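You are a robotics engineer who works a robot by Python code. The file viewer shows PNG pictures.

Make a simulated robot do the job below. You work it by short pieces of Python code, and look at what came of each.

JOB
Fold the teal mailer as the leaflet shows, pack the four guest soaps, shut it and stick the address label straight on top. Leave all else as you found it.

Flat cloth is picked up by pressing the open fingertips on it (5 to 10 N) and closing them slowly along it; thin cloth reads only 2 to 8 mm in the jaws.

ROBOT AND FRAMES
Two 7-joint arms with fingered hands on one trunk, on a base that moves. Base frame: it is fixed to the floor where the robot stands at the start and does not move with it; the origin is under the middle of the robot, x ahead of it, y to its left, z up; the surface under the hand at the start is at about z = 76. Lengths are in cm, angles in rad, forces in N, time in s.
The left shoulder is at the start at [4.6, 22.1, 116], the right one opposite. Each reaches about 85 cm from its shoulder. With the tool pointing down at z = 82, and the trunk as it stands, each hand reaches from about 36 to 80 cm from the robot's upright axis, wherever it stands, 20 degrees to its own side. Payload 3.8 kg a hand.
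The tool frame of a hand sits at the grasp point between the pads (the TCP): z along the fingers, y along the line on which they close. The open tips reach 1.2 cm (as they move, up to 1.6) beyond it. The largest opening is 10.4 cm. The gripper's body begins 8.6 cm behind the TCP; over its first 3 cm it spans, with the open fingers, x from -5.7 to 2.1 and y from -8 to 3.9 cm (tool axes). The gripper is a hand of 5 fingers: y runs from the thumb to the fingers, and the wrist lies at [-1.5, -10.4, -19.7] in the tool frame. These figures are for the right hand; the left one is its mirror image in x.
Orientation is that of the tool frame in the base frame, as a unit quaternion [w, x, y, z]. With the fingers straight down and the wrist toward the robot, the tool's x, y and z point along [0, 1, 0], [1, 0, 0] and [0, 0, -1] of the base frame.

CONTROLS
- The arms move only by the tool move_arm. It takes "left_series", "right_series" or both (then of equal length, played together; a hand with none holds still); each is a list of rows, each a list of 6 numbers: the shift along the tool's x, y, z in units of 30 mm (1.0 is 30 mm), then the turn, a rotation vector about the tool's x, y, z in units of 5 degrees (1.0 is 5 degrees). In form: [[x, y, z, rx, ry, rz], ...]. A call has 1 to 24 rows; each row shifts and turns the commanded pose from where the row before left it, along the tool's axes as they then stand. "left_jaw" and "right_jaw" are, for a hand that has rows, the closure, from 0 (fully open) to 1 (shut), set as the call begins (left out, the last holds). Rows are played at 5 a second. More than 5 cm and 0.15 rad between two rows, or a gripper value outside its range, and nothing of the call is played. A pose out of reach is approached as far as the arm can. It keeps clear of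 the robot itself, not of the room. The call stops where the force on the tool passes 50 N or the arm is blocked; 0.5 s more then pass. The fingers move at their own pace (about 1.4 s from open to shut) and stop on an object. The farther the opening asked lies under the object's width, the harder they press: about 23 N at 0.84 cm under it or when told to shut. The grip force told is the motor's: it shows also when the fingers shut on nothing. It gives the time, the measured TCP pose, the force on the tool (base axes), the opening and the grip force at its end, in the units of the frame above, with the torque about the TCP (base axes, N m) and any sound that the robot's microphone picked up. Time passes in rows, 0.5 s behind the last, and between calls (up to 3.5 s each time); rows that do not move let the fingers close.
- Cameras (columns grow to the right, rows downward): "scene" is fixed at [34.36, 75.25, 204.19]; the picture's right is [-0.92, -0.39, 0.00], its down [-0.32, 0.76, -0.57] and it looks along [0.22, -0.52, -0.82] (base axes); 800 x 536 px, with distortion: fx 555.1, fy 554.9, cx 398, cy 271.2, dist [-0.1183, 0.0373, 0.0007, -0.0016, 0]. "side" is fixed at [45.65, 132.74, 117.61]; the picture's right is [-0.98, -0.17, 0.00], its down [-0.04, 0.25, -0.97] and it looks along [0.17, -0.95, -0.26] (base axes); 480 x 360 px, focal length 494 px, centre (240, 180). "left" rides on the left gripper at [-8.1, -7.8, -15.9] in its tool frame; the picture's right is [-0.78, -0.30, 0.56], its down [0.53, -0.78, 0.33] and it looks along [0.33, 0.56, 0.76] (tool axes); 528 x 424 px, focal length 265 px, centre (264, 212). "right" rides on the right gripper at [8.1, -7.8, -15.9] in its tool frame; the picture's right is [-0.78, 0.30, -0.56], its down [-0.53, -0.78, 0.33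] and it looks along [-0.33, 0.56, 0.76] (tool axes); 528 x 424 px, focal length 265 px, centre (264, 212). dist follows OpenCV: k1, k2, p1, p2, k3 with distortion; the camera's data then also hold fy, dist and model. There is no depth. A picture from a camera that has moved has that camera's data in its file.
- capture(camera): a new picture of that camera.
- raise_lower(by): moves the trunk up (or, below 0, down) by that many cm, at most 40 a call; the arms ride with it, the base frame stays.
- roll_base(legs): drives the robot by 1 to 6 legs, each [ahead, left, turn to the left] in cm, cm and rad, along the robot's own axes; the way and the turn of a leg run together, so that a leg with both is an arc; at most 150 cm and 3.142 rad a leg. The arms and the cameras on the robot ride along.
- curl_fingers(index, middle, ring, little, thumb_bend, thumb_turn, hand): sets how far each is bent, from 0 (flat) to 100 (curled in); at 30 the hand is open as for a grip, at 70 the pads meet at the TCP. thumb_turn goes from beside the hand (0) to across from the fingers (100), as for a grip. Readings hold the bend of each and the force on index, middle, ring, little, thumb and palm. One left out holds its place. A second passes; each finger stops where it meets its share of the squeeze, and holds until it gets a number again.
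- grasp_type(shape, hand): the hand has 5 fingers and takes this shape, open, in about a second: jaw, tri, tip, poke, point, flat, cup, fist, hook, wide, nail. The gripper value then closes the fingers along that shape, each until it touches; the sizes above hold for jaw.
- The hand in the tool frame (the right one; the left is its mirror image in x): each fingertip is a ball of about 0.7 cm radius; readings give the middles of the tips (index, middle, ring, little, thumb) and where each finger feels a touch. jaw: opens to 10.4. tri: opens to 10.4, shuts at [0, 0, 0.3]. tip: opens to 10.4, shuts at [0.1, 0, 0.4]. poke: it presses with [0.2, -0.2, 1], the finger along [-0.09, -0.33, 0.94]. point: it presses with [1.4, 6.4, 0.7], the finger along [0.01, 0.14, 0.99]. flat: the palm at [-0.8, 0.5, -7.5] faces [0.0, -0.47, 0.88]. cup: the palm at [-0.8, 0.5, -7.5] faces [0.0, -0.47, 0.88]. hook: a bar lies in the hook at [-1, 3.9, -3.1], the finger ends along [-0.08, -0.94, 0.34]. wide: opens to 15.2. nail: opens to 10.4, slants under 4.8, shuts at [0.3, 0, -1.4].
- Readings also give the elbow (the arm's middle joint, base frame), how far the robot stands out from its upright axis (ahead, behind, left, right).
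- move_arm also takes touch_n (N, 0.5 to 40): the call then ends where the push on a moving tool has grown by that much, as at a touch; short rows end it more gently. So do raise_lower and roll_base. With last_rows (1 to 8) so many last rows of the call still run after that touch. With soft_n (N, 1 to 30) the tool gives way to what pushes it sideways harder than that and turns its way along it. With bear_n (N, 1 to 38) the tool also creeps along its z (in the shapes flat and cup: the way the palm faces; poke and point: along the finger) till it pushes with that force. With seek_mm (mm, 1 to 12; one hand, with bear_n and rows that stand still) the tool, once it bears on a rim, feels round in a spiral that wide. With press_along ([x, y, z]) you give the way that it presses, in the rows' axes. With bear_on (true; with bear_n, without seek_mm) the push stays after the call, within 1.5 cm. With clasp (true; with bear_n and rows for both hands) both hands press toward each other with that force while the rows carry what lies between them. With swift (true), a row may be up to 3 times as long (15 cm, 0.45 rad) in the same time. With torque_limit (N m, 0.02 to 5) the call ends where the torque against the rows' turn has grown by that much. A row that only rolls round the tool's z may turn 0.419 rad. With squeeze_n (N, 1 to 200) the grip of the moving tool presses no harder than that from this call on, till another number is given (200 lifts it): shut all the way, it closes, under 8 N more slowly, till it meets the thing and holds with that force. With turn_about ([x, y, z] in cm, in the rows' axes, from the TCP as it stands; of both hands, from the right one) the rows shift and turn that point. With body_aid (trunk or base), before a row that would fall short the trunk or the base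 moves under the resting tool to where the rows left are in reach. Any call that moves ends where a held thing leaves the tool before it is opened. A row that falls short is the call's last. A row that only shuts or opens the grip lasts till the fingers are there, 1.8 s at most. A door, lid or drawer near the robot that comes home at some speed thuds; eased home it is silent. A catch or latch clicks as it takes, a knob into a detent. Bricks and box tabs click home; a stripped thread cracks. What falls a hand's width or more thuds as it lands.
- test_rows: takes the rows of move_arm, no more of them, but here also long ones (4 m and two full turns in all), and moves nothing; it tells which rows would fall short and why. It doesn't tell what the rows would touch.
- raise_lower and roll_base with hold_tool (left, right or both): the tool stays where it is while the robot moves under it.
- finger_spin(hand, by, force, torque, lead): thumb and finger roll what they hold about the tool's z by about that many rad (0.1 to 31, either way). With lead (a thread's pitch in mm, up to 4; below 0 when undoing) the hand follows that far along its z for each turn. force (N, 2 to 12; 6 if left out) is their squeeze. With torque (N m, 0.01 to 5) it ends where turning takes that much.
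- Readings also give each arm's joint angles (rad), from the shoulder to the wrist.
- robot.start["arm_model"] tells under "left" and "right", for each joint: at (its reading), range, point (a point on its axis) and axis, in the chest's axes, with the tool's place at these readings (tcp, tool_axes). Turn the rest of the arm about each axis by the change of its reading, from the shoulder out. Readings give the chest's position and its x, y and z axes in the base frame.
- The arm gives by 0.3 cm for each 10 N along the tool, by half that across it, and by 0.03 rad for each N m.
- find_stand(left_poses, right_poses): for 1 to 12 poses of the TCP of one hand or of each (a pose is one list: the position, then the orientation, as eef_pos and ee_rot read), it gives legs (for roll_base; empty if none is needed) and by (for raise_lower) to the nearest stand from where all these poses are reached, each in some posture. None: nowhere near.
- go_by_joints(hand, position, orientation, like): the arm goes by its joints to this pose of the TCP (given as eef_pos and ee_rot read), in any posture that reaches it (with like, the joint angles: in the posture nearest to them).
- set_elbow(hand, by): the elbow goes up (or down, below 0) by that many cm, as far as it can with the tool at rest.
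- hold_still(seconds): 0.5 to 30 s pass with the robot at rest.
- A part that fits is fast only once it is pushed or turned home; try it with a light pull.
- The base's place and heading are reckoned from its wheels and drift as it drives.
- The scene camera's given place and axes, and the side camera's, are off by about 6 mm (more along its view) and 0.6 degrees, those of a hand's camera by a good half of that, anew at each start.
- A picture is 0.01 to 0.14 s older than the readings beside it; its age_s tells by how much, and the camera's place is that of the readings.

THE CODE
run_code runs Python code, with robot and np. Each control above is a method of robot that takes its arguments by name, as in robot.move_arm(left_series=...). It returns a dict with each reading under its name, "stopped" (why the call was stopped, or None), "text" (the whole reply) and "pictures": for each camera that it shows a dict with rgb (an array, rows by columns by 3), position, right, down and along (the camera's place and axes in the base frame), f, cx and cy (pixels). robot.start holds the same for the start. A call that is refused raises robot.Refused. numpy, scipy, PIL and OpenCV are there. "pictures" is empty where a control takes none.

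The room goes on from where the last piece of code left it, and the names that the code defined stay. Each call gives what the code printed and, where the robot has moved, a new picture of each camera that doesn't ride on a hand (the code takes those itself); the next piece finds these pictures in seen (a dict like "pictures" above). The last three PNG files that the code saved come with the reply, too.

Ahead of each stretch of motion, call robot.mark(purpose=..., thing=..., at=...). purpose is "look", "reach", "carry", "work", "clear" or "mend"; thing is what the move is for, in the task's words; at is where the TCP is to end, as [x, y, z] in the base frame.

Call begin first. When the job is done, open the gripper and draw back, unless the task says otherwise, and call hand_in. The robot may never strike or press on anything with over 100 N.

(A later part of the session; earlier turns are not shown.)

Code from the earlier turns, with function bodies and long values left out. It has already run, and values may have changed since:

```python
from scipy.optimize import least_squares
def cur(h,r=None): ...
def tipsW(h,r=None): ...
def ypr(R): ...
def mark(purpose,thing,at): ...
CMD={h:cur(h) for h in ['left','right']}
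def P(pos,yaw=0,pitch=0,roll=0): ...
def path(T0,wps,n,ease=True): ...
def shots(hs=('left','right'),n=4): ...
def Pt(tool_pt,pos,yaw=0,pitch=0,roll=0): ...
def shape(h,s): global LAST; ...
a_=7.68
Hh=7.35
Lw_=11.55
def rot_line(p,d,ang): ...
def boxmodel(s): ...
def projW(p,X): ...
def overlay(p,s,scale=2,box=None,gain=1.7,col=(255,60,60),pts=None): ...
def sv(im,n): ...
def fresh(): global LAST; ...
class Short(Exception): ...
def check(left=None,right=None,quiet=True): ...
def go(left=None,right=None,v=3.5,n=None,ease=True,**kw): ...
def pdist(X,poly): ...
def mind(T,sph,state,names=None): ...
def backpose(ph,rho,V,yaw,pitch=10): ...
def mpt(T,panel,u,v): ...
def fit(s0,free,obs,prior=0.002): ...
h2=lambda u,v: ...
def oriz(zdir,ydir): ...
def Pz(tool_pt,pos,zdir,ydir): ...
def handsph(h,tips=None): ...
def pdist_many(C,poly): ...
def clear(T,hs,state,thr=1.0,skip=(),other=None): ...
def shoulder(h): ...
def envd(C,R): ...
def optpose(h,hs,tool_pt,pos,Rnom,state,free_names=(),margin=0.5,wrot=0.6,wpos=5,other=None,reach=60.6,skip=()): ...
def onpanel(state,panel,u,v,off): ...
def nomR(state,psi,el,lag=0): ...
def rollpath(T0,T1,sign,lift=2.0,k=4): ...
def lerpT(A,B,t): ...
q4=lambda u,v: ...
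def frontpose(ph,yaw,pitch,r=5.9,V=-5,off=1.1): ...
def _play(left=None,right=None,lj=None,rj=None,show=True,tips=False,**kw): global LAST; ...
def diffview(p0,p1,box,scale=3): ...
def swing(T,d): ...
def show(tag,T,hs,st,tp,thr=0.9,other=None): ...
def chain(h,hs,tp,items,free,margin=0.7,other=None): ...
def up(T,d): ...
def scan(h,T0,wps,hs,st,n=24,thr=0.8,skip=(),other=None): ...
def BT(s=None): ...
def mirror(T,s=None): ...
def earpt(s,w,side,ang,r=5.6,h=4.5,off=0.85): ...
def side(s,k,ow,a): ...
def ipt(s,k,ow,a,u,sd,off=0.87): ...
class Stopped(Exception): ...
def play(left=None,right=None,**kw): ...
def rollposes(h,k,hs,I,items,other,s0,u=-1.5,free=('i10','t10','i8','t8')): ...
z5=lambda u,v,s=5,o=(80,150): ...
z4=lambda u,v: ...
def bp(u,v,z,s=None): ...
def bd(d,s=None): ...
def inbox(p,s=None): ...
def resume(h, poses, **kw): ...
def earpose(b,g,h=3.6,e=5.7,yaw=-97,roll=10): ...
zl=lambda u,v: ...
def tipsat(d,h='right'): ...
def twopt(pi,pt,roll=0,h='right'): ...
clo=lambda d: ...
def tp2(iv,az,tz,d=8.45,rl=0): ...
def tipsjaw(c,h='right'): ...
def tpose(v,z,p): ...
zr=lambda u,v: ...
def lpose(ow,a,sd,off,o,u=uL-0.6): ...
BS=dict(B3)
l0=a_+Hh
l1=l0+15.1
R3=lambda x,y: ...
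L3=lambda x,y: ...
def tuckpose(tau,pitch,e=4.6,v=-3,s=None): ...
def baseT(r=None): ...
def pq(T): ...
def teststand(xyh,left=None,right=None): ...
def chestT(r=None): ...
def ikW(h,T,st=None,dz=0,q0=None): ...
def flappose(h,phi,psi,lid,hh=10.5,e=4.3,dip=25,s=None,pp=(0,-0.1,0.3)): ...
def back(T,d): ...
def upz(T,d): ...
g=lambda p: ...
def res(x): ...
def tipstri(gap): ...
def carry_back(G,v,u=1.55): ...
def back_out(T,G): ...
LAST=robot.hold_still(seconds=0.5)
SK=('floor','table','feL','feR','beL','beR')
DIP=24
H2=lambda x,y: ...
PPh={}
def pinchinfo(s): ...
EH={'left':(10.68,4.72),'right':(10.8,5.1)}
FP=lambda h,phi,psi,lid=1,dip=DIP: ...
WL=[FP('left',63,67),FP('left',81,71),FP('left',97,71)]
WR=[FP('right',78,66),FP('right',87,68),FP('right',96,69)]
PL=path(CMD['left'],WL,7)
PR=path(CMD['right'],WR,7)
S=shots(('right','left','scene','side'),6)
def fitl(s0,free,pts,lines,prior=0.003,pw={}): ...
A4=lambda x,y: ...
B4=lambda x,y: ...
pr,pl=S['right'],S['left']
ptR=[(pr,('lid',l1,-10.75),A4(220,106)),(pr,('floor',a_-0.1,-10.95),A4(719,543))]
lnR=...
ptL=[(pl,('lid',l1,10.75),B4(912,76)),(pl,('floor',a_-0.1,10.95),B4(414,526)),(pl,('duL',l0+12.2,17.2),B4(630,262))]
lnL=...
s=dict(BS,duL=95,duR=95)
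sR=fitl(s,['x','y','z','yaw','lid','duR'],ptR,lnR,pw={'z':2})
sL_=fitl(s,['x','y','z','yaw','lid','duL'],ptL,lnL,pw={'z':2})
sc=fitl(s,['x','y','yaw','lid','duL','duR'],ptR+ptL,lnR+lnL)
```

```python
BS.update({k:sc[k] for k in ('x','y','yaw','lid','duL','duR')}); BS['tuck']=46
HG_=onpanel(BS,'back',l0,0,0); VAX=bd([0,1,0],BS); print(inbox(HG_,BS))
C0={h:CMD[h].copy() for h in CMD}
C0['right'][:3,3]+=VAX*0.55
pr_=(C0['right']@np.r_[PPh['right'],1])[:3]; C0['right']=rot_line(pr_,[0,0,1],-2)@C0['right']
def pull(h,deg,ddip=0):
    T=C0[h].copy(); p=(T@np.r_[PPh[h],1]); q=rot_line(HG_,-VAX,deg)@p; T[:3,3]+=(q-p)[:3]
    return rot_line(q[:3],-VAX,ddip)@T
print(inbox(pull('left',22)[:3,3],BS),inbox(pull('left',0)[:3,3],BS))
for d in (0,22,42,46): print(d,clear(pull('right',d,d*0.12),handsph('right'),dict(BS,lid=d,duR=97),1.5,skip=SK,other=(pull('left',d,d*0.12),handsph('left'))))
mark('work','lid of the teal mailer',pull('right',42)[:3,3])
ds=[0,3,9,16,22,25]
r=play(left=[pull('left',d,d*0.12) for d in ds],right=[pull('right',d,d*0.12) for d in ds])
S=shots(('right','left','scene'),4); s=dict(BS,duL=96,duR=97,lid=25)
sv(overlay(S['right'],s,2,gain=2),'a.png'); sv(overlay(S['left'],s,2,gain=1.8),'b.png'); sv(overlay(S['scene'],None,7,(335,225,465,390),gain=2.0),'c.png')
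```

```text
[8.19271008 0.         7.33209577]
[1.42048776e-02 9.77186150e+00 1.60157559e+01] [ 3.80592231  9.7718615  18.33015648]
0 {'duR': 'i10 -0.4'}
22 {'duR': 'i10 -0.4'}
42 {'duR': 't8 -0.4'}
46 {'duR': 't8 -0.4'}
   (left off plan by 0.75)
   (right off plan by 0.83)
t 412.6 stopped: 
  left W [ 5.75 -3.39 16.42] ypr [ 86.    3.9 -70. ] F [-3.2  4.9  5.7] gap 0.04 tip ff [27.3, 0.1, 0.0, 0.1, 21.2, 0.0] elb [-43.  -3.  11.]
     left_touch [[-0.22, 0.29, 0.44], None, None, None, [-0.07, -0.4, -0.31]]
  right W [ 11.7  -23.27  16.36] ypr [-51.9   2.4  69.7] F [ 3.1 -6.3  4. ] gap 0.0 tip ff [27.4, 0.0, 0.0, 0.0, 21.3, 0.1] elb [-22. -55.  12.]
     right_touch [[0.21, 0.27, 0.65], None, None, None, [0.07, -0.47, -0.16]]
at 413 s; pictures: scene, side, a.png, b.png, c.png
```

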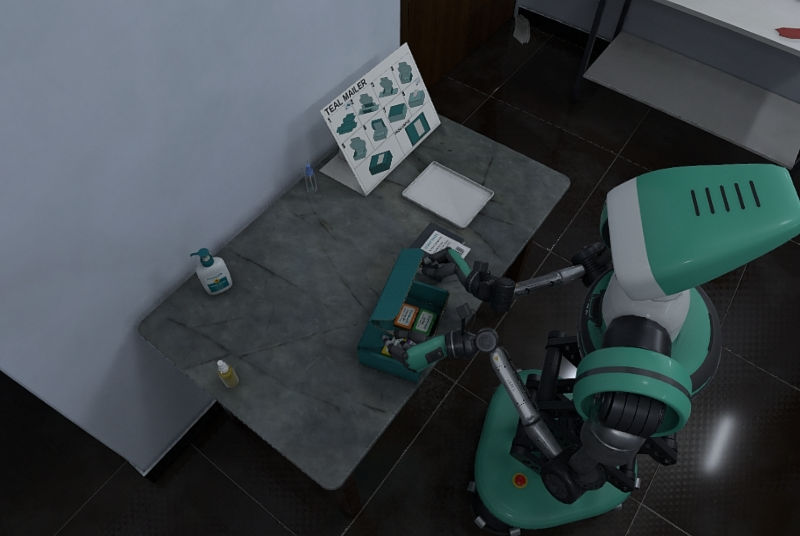

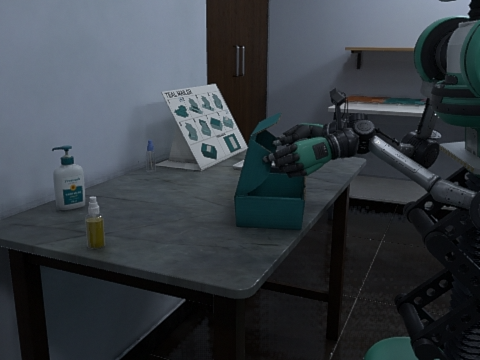

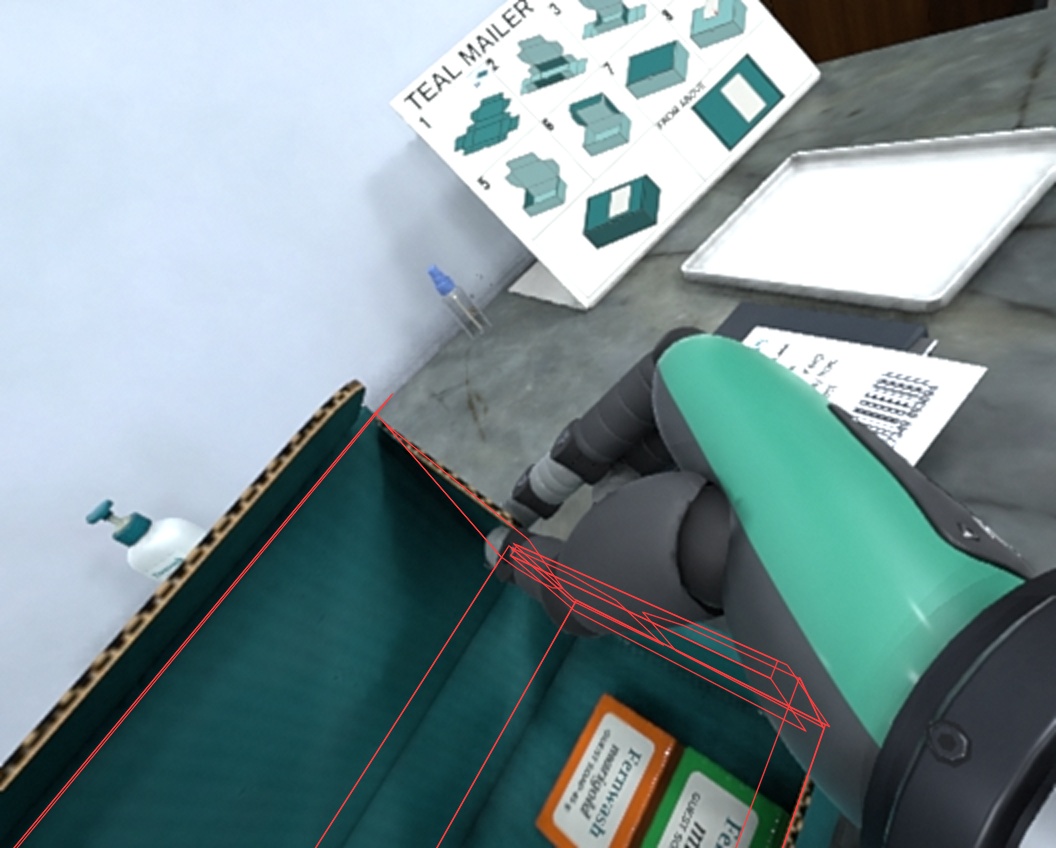

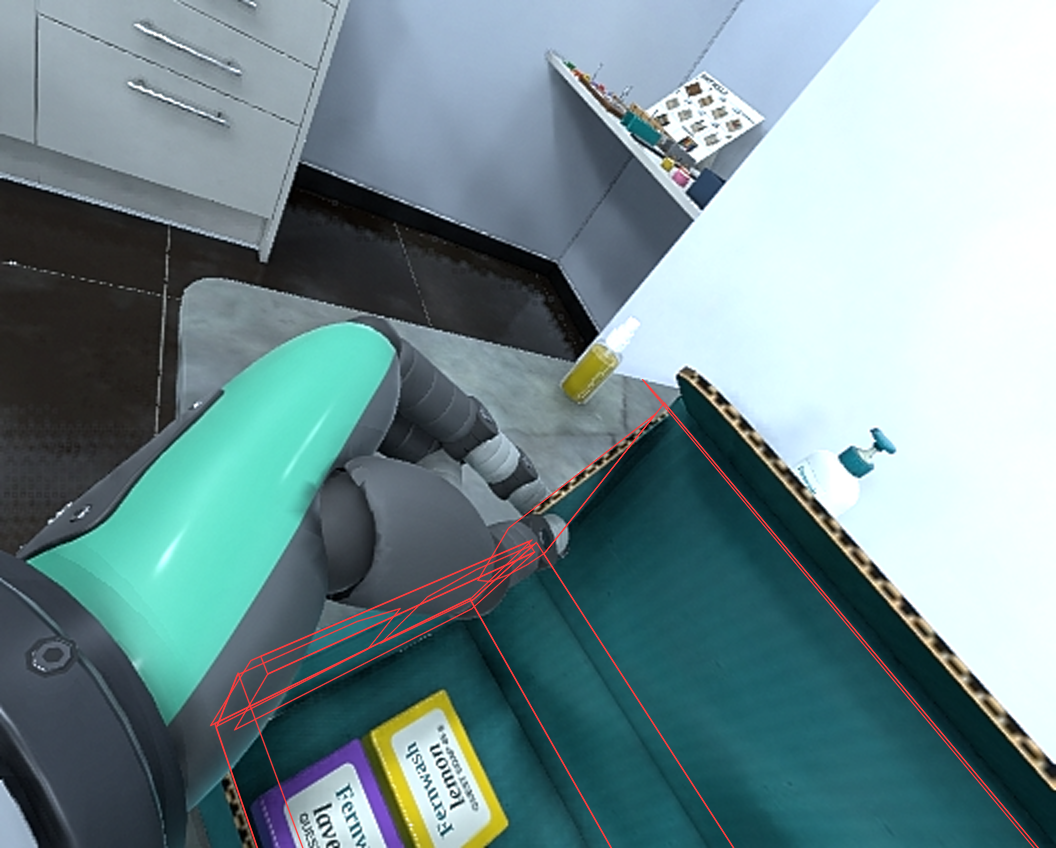

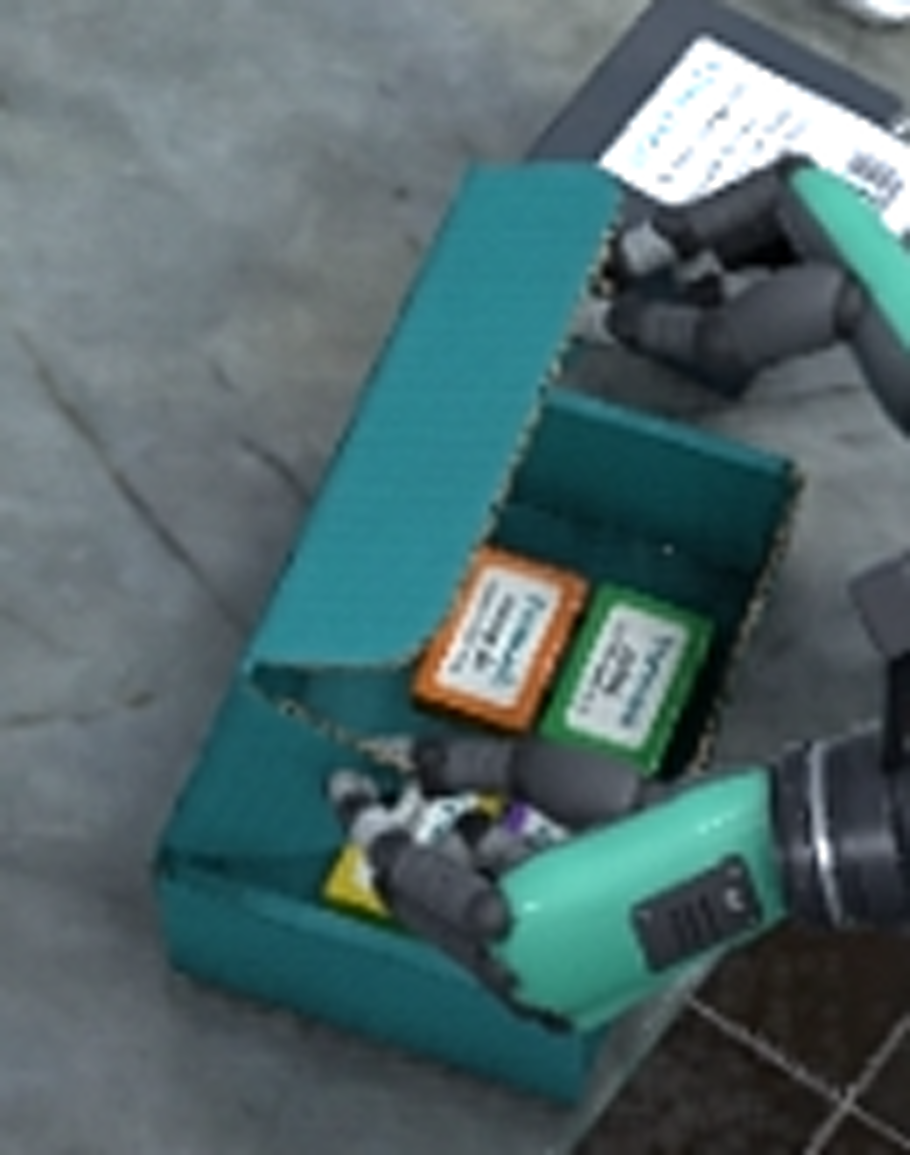

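```python
S=shots(('right','left','scene','side'),8)
sv(overlay(S['right'],None,4,(130,180,430,424),gain=1.9),'a.png'); sv(overlay(S['left'],None,4,(100,180,400,424),gain=1.9),'b.png'); sv(overlay(S['side'],None,8,(220,100,340,240),gain=2.6),'c.png')
```

```text
at 413 s; pictures: a.png, b.png, c.png
```

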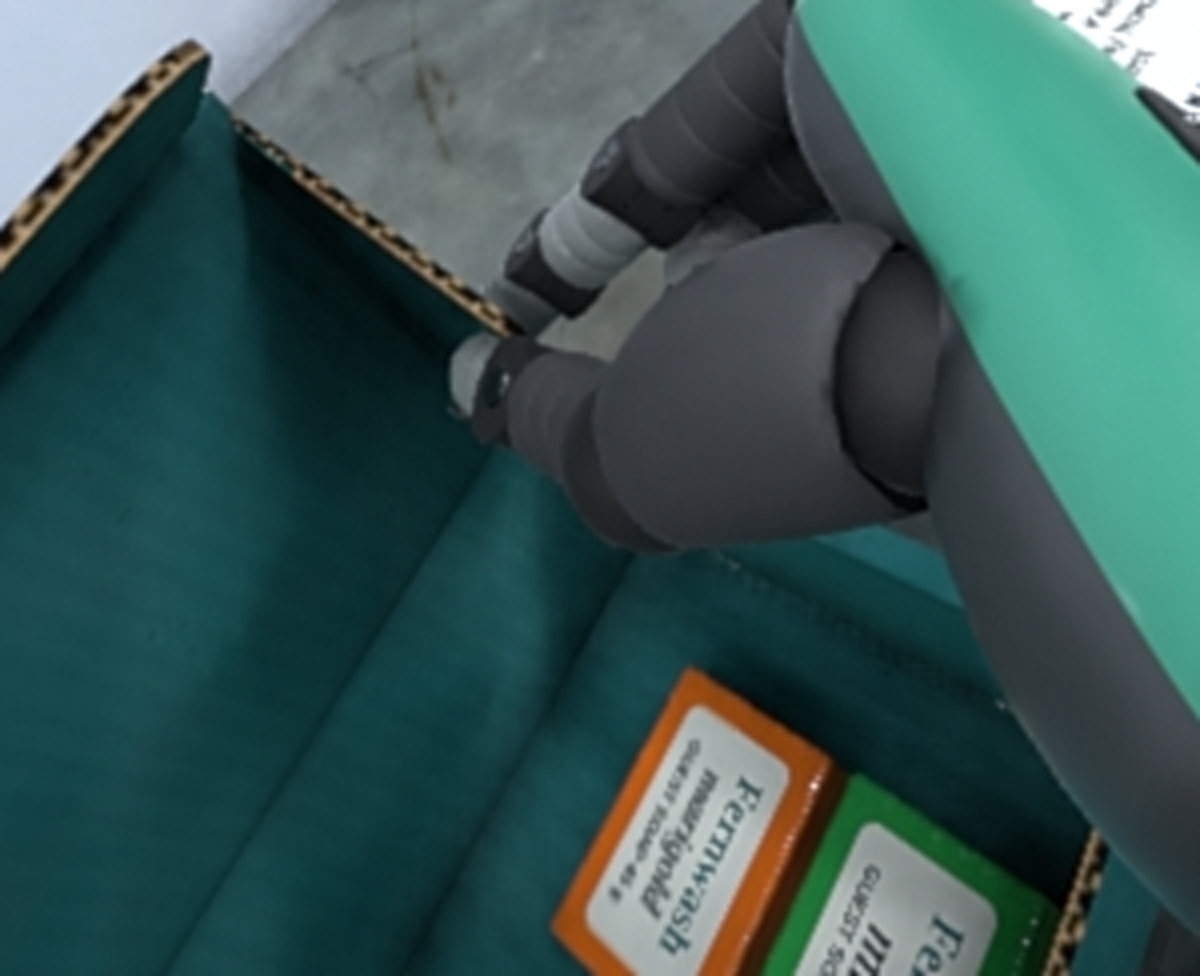

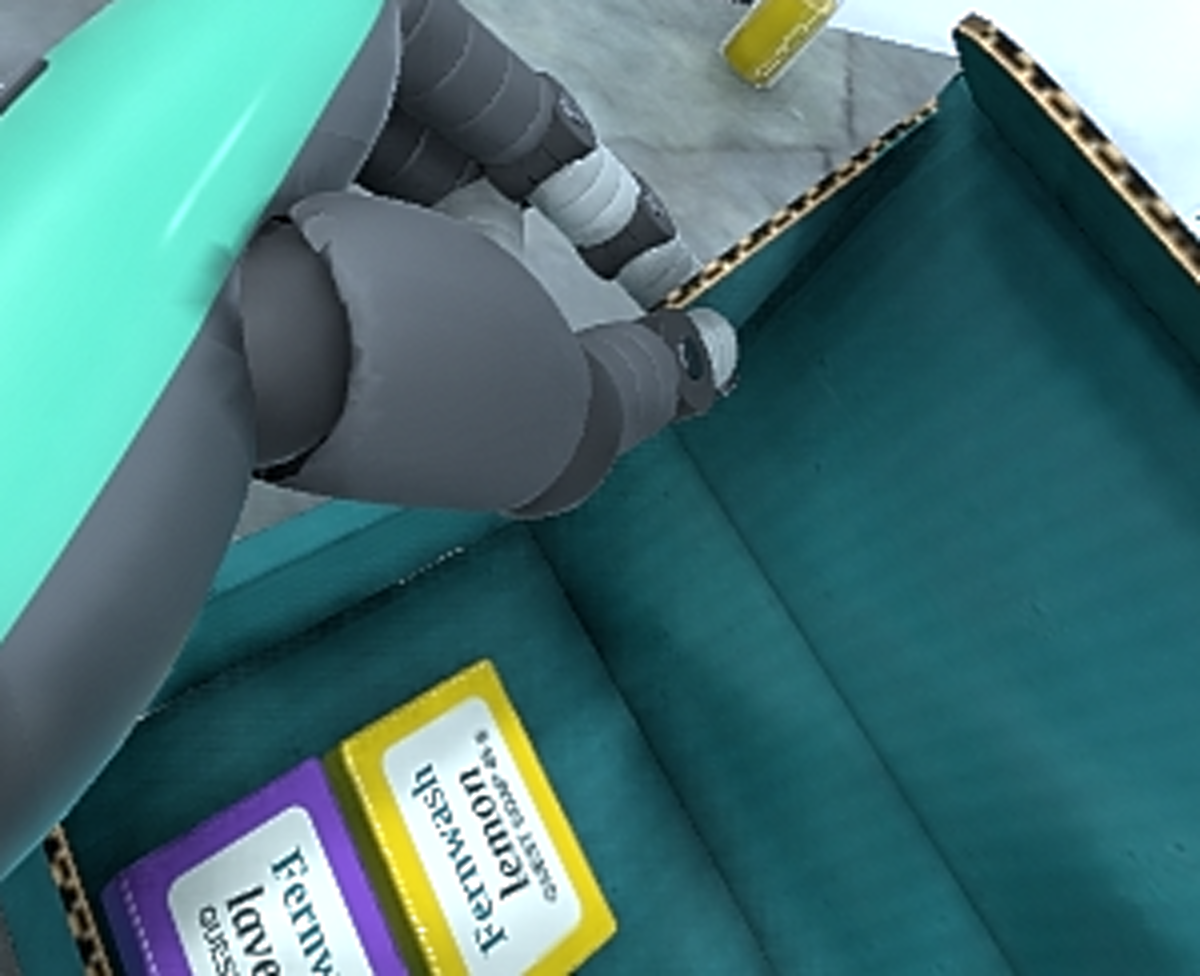

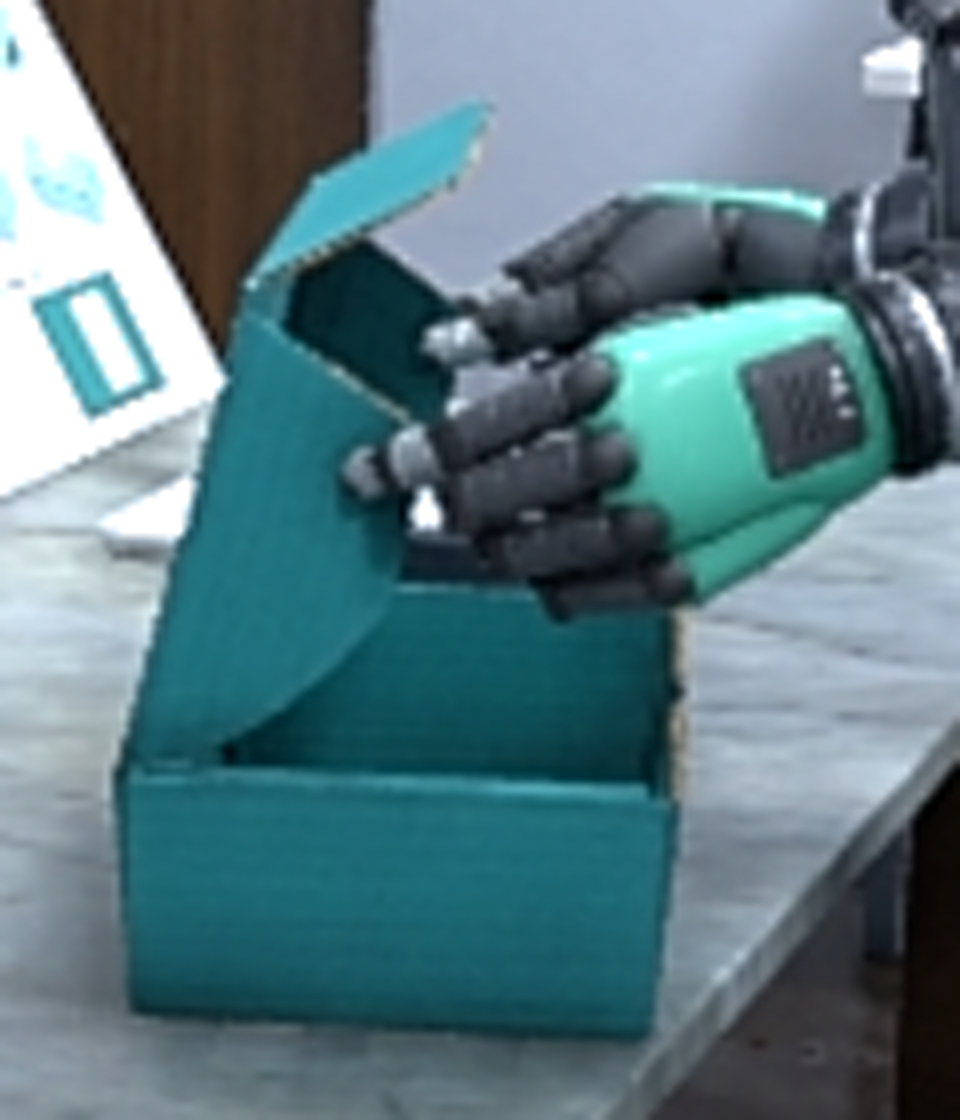

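```python
A4=lambda x,y:(130+x/4,180+y/4); B4=lambda x,y:(100+x/4,180+y/4)
pr,pl=S['right'],S['left']
ptR=[(pr,('lid',l1,-10.75),A4(210,94)),(pr,('floor',a_-0.1,-10.95),A4(645,538))]
lnR=[(pr,'duR',(l0+14.4,-10.75),(l0+12.2,-17.2),[A4(250,135),A4(505,325)]),(pr,'lid',(l1,-10),(l1,0),[A4(0,355)]),(pr,'lid',(l0,-10),(l0,0),[A4(495,450),A4(165,976)]),
     (pr,'floor',(a_-0.1,-10),(a_-0.1,0),[A4(630,563),A4(408,976)]),(pr,'spR',(7,-19.9),(-3,-19.9),[A4(825,541),A4(960,607)]),(pr,'floor',(7,-10.95),(-3,-10.95),[A4(1005,706)]),(pr,'front',(-a_-Hh,-10),(-a_-Hh,0),[A4(1098,835),A4(1058,970)])]
ptL=[(pl,('lid',l1,10.75),B4(958,75)),(pl,('floor',a_-0.1,10.95),B4(528,525)),(pl,('duL',l0+12.2,17.2),B4(668,303))]
lnL=[(pl,'duL',(l0+14.4,10.75),(l0+12.2,17.2),[B4(928,110)]),(pl,'lid',(l1,10),(l1,0),[B4(1200,365)]),(pl,'lid',(l0,10),(l0,0),[B4(678,430),B4(1010,976)]),
     (pl,'floor',(a_-0.1,10),(a_-0.1,0),[B4(768,976)]),(pl,'spL',(7,19.9),(-3,19.9),[B4(405,508),B4(212,595)]),(pl,'floor',(7,10.95),(-3,10.95),[B4(140,718)]),(pl,'front',(-a_-Hh,10),(-a_-Hh,0),[B4(53,832),B4(98,970)])]
s=dict(BS,duL=95,duR=95,lid=19)
sR=fitl(s,['x','y','z','yaw','lid','duR','front'],ptR,lnR,pw={'z':2}); sL_=fitl(s,['x','y','z','yaw','lid','duL','front'],ptL,lnL,pw={'z':2})
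sc=fitl(s,['x','y','yaw','lid','duL','duR','front','back'],ptR+ptL,lnR+lnL,pw={'back':0.5}); pinchinfo(sc)
```

```text
{'x': 7.89, 'y': -13.17, 'z': 0.18, 'yaw': 19.18, 'lid': 20.53, 'duR': 96.83, 'front': 86.13} res [ 0.2  0.8  0.8 -2.9  0.2 -0.  -0.5 -2.   0.5 -0.2  0.8 -1.3  0.   0.2
  0.3 -0.3]
{'x': 8.55, 'y': -13.03, 'z': -0.5, 'yaw': 17.15, 'lid': 16.99, 'duL': 96.83, 'front': 82.71} res [ 0.9  1.1 -0.9 -1.5 -0.7  0.5  0.4  0.7 -0.8  0.2  0.5  0.2 -0.1 -1.5
  0.1 -0.1]
{'x': 8.15, 'y': -13.25, 'yaw': 17.72, 'lid': 18.41, 'duL': 96.75, 'duR': 97.78, 'front': 85.93, 'back': 86.14} res [-0.2 -2.7  3.  -4.9 -0.3 -1.6 -2.2 -1.6 -6.   2.2  2.7 -0.1 -4.2 -0.9
 -0.9  0.6 -0.6 -0.2  0.2  0.7  1.5 -0.1 -2.4  2.1 -0.9  1.2  0.3 -0.1
  0.  -1.1  0.4  0.6]
left [-0.15  0.    0.34] h 10.41 e 4.69 off 0.19 box [ 1.07 10.01 16.24]
right [ 0.16 -0.17  0.42] h 10.42 e 5.02 off -0.26 box [  0.71 -10.32  16.16]
at 413 s; pictures: none, as the robot has not moved
```

```python
BS.update({k:sc[k] for k in ('x','y','yaw','lid','duL','duR')})
HG_=onpanel(BS,'back',l0,0,0); VAX=bd([0,1,0],BS)
C0={h:CMD[h].copy() for h in CMD}
for h,k in (('left',1),('right',-1)): C0[h][:3,3]+=VAX*k*0.08
ds=[1.5,5,10,16,21,25,27]
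def pl2(h,d):
    T=pull(h,d,d*0.1); T[:3,3]+=bd([0.5*d/27,0,0.15*d/27],BS); return T
for d in (16,27): print(d,clear(pl2('right',d),handsph('right'),dict(BS,lid=BS['lid']+d),2.5,skip=SK,other=(pl2('left',d),handsph('left'))),clear(pl2('left',d),handsph('left'),dict(BS,lid=BS['lid']+d),2.5,skip=SK))
r=play(left=[pl2('left',d) for d in ds],right=[pl2('right',d) for d in ds],squeeze_n=9,lj=1.0,rj=1.0)
S=shots(('right','left','scene','side'),6); s=dict(BS,lid=45)
sv(overlay(S['right'],s,2,gain=2),'a.png'); sv(overlay(S['left'],s,2,gain=1.8),'b.png'); sv(overlay(S['side'],None,8,(220,100,340,240),gain=2.6),'c.png')
```

```text
16 {'duR': 'i10 -0.4'} {'duL': 'i10 -0.7'}
27 {'front': 'l7 1.7', 'duR': 't7 -0.5', 'owR': 'l7 1.4', 'spR': 'l7 1.4', 'iwR': 'l7 1.8'} {'front': 'l7 1.9', 'duL': 'i10 -0.7', 'owL': 'l7 1.5', 'spL': 'l7 1.5', 'iwL': 'l7 1.8'}
   (left off plan by 0.55)
   (right off plan by 0.45)
t 414.4 stopped: 
  left W [ 3.54 -4.08 12.37] ypr [ 83.4   6.4 -72.1] F [-2.5  1.9  3. ] gap 0.12 tip ff [13.5, 0.0, 0.0, 0.0, 10.0, 0.1] elb [-46.  -4.  11.]
     left_touch [[-0.38, 0.27, 0.53], None, None, None, [0.07, -0.32, -0.16]]
  right W [  9.59 -23.67  12.09] ypr [-48.7   5.5  71.9] F [-0.1 -3.6  2.2] gap 0.0 tip ff [13.4, 0.1, 0.1, 0.0, 9.7, 0.0] elb [-24. -57.  12.]
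     right_touch [[0.22, 0.19, 0.66], None, None, None, [-0.17, -0.55, -0.31]]
at 414 s; pictures: scene, side, a.png, b.png, c.png
```

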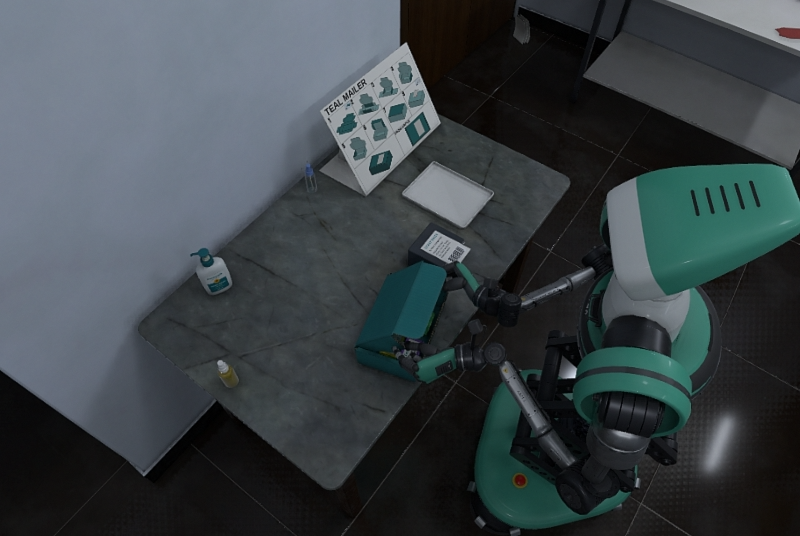

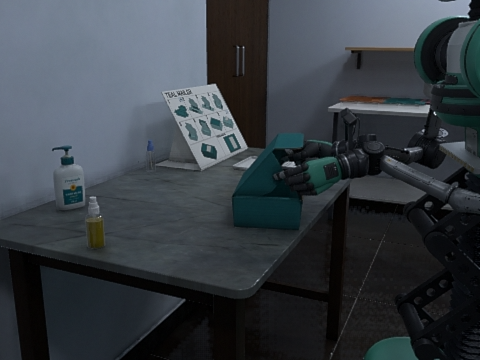

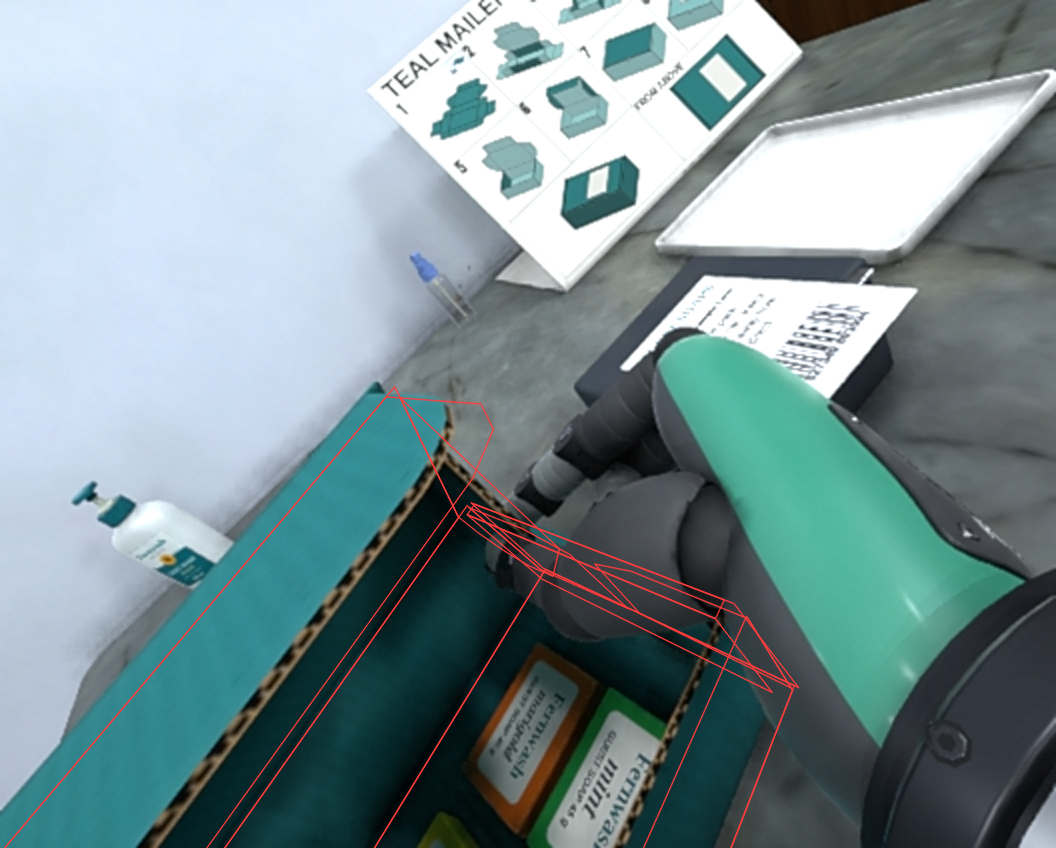

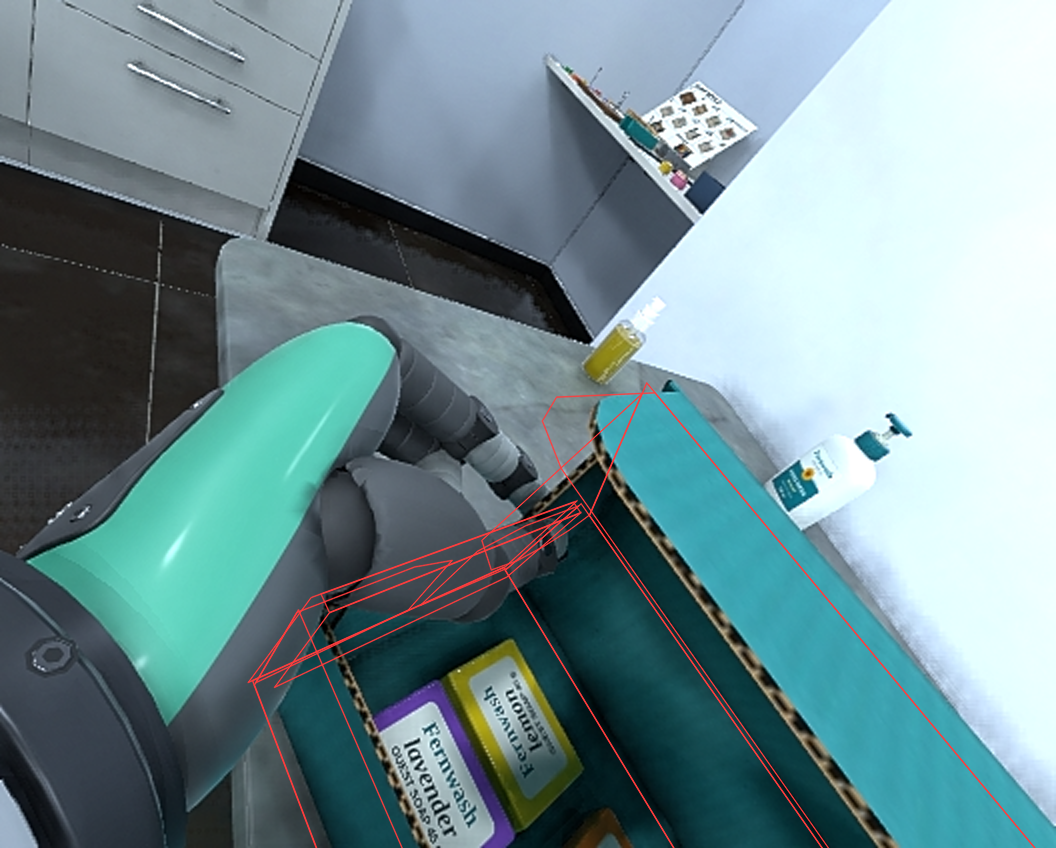

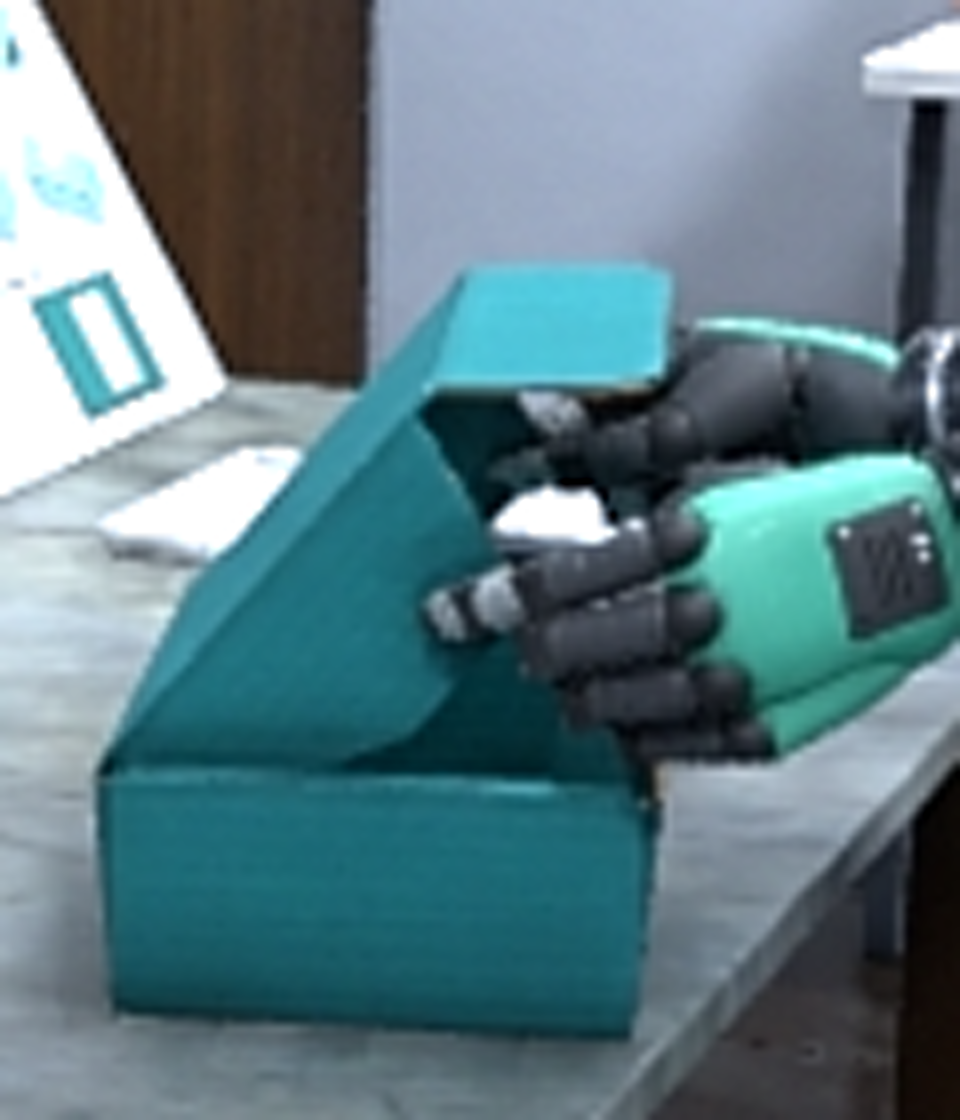

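```python
pr,pl=S['right'],S['left']
ptR=[(pr,('lid',l1,-10.75),H2(376,384))]
lnR=[(pr,'tuck',(l1+6.85,-8),(l1+6.85,0),[H2(400,512),H2(146,845)]),(pr,'lid',(l1,-10),(l1,0),[H2(230,540),H2(0,812)]),(pr,'front',(-a_-Hh,-10),(-a_-Hh,0),[H2(716,628),H2(660,758)]),(pr,'floor',(-a_-0.08,-10),(-a_-0.08,0),[H2(760,715),H2(712,845)]),(pr,'floor',(a_-0.1,-10),(a_-0.1,0),[H2(480,665),H2(380,830)])]
ptL=[(pl,('lid',l1,10.75),H2(672,382)),(pl,('front',-a_-Hh,Lw_),H2(324,615))]
lnL=[(pl,'tuck',(l1+6.85,8),(l1+6.85,0),[H2(640,515),H2(885,845)]),(pl,'lid',(l1,10),(l1,0),[H2(803,530),H2(1050,825)]),(pl,'front',(-a_-Hh,10),(-a_-Hh,0),[H2(378,735)]),(pl,'floor',(-a_-0.08,10),(-a_-0.08,0),[H2(280,725),H2(342,846)]),(pl,'floor',(a_-0.1,10),(a_-0.1,0),[H2(520,595),H2(600,720)])]
s=dict(BS,lid=44,x=8.9)
sc=fitl(s,['x','y','z','yaw','lid','tuck','front','back'],ptR+ptL,lnR+lnL,pw={'back':0.5,'z':5}); pinchinfo(sc)
sv(overlay(pr,sc,2,gain=2),'a.png'); sv(overlay(pl,sc,2,gain=1.8),'b.png'); sv(overlay(S['side'],sc,8,(220,100,340,240),gain=2.6),'c.png')
```

```text
{'x': 9.05, 'y': -13.14, 'z': -0.4, 'yaw': 18.13, 'lid': 41.33, 'tuck': 50.76, 'front': 85.21, 'back': 86.42} res [-0.7 -2.5  0.3  0.7 -1.8 -1.1 -0.1  1.2  1.9 -0.2 -0.2 -1.6  0.9 -0.6
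  0.7  0.3  0.2  0.8 -1.6  1.1 -0.7  3.1 -3.1  1.7  0.4]
left [-0.06 -0.08  0.33] h 10.43 e 4.94 off 0.03 box [-2.13 10.14 12.58]
right [ 0.07 -0.2   0.36] h 10.42 e 5.43 off 0.15 box [-2.48 -9.87 12.3 ]
at 414 s; pictures: a.png, b.png, c.png
```

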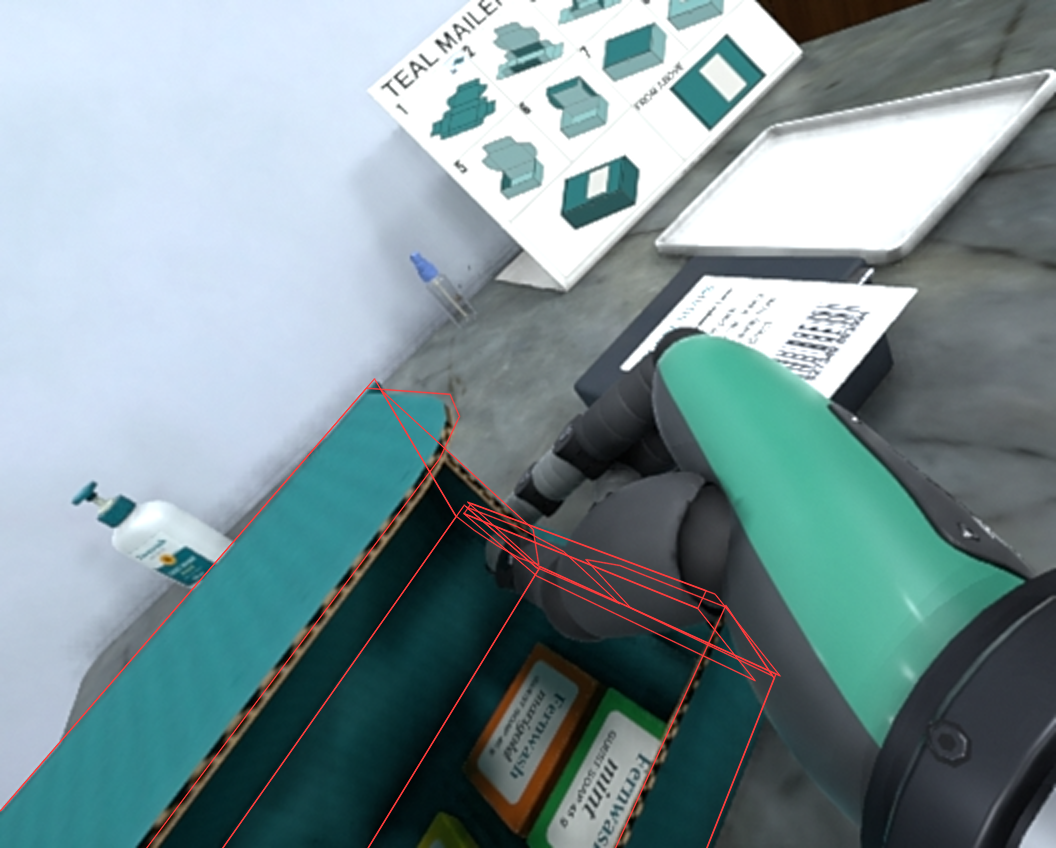

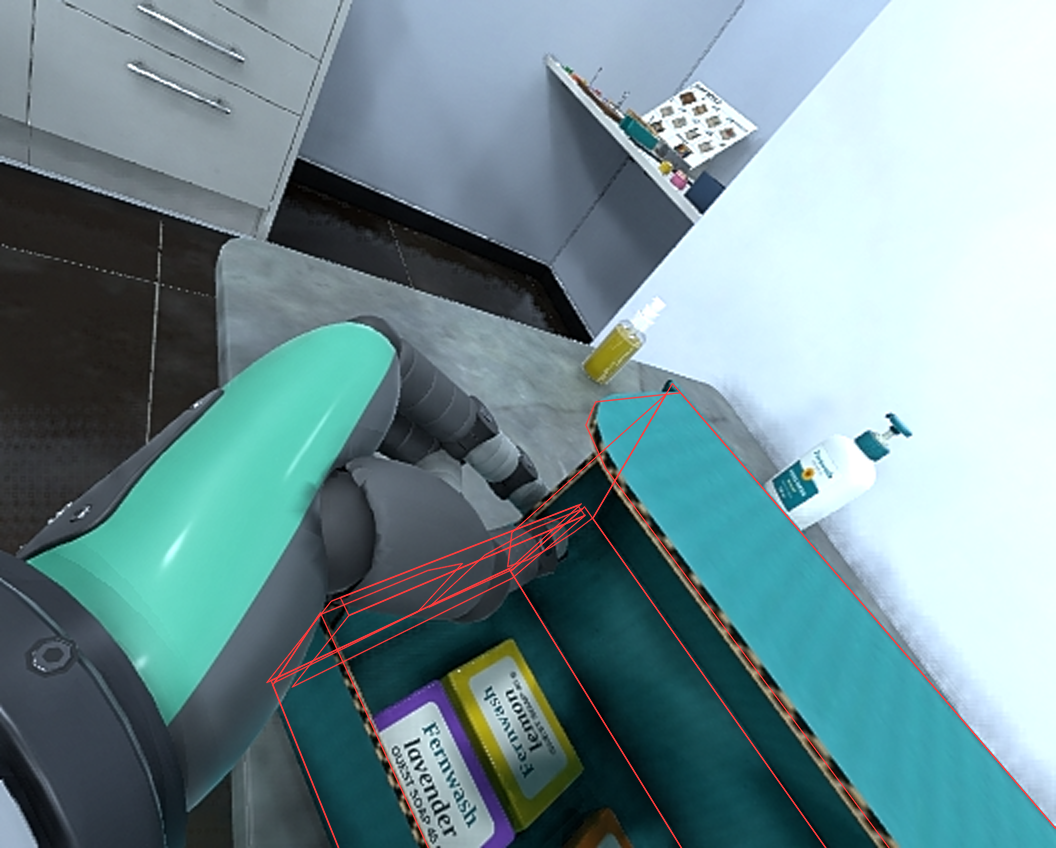

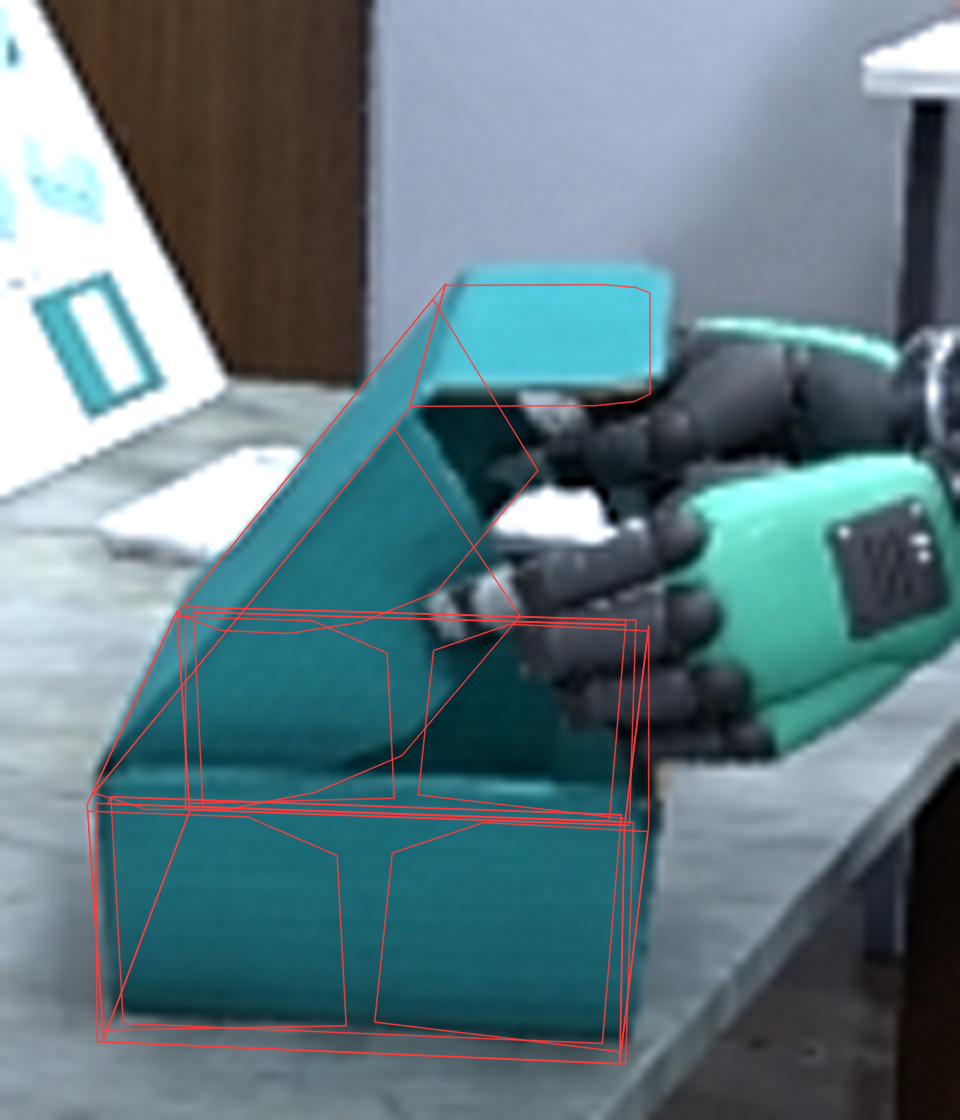

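```python
BS.update({k:sc[k] for k in ('x','y','yaw','front','back')}); BS.update(z=-0.1,lid=42.5,tuck=50,duL=90,duR=90)
BY=BS['yaw']
def tipsT(d,h):
    t=np.array([[0.03,d/2-0.07,0.38],[-0.9,-0.3,-4.8],[-2.55,-0.6,-5.4],[-3.7,-0.8,-6.1],[0,-d/2-0.07,0.26]]); 
    return t*[-1,1,1] if h=='left' else t
DR_=8.6; THR=np.array([0,-DR_/2-0.07,0.26]); hsRo=handsph('right',tipsT(DR_,'right')); hsLo=handsph('left',tipsT(11.7,'left'))
def thumbpose(lid,tau,e,v,pitch,dyaw=20,roll=10,off=-0.93,tp=None):
    s=dict(BS,lid=lid,tuck=tau); return Pt(THR if tp is None else tp,onpanel(s,'tuck',l1+e,v,off),BY+dyaw,pitch,roll),s
oth=(cur('left'),handsph('left'))
for a in ((42.5,50,5.2,-3.5,35),(50,70,5,-3.5,37),(58,90,4.7,-3.5,40),(66,99,4.4,-3.5,40),(72,97,4.4,-3.5,40)):
    T,s=thumbpose(*a); print(a,inbox(T[:3,3],BS).round(1),clear(T,hsRo,s,1.6,skip=SK,other=oth if a[0]<43 else None),ikW('right',T)[0].round(2),round(ikW('right',T)[3],1),'tip',inbox(onpanel(s,'tuck',l1+6.85,0,0),BS).round(1))
print('front top',inbox(onpanel(BS,'front',-a_-Hh,0,0),BS).round(2))
sk2=('floor','feL','feR','beL','beR')
for u,v,z,dy,pi,ro in ((9.7,4,4.6,0,12,8),(9.8,4,4.6,4,15,10),(10,3.5,4.5,5,18,12),(10,4,4.8,5,15,15)):
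    T=P(bp(u,v,z,BS),BY-90+dy,pi,ro); q=ikW('left',T)
    print((u,v,z,dy,pi,ro),clear(T,hsLo,BS,1.6,skip=sk2),'d',round(q[3],1),'e',round(q[1],3),'cam',inbox((T@[-8.4,-8.4,-16.7,1])[:3],BS).round(1))
```

```text
(42.5, 50, 5.2, -3.5, 35) [-3.1 -2.8 22.8] {'tuck': 't10 0.0'} [ 0.37  0.42 -0.58  2.35  0.02 -1.11  0.68] 29.6 tip [-8.2 -0.  19.2]
(50, 70, 5, -3.5, 37) [-4.4 -2.8 19.1] {'tuck': 't10 0.0'} [ 0.2   0.41 -0.58  2.35 -0.11 -0.95  0.68] 29.6 tip [-8.9  0.  14.7]
(58, 90, 4.7, -3.5, 40) [-4.5 -2.9 15.8] {'tuck': 't10 0.0'} [ 0.08  0.4  -0.57  2.29 -0.24 -0.76  0.72] 31.2 tip [-8.1  0.  10.6]
(66, 99, 4.4, -3.5, 40) [-4.4 -2.9 13.4] {'lid': 'r8 1.1', 'tuck': 't10 0.0'} [ 0.04  0.39 -0.56  2.24 -0.28 -0.68  0.73] 32.6 tip [-7.4 -0.   7.8]
(72, 97, 4.4, -3.5, 40) [-4.7 -2.9 11.8] {'front': 't10 0.7', 'lid': 'r8 0.9', 'tuck': 't10 0.0'} [-0.    0.38 -0.55  2.21 -0.32 -0.63  0.74] 33.3 tip [-7.6 -0.   6.3]
front top [-8.29 -0.    7.32]
(9.7, 4, 4.6, 0, 12, 8) {'back': 't5 -0.1', 'lid': 't5 -0.1', 'duL': 't5 0.1', 'owL': 't5 0.8', 'spL': 't5 0.7', 'iwL': 't5 0.7'} d 59.7 e 0.0 cam [-0.6 15.7 17.9]
(9.8, 4, 4.6, 4, 15, 10) {'back': 't5 -0.5', 'lid': 't5 -0.5', 'duL': 't4 -0.4', 'owL': 't4 0.4', 'spL': 't4 0.2', 'iwL': 't4 0.2'} d 58.6 e 0.0 cam [-1.7 15.7 16.9]
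(10, 3.5, 4.5, 5, 18, 12) {'back': 't4 -0.6', 'lid': 't4 -0.7', 'duL': 't4 -0.5', 'owL': 't4 0.4', 'spL': 't4 0.0', 'iwL': 't4 0.0', 'table': 't10 1.6'} d 58.4 e 0.0 cam [-2.1 15.6 15.8]
(10, 4, 4.8, 5, 15, 15) {'back': 't5 -0.6', 'lid': 't5 -0.6', 'duL': 't4 -0.5', 'owL': 't4 0.5', 'spL': 't4 0.1', 'iwL': 't4 0.1'} d 57.2 e 0.0 cam [-2.8 15.4 16.1]
at 414 s; pictures: none, as the robot has not moved
```

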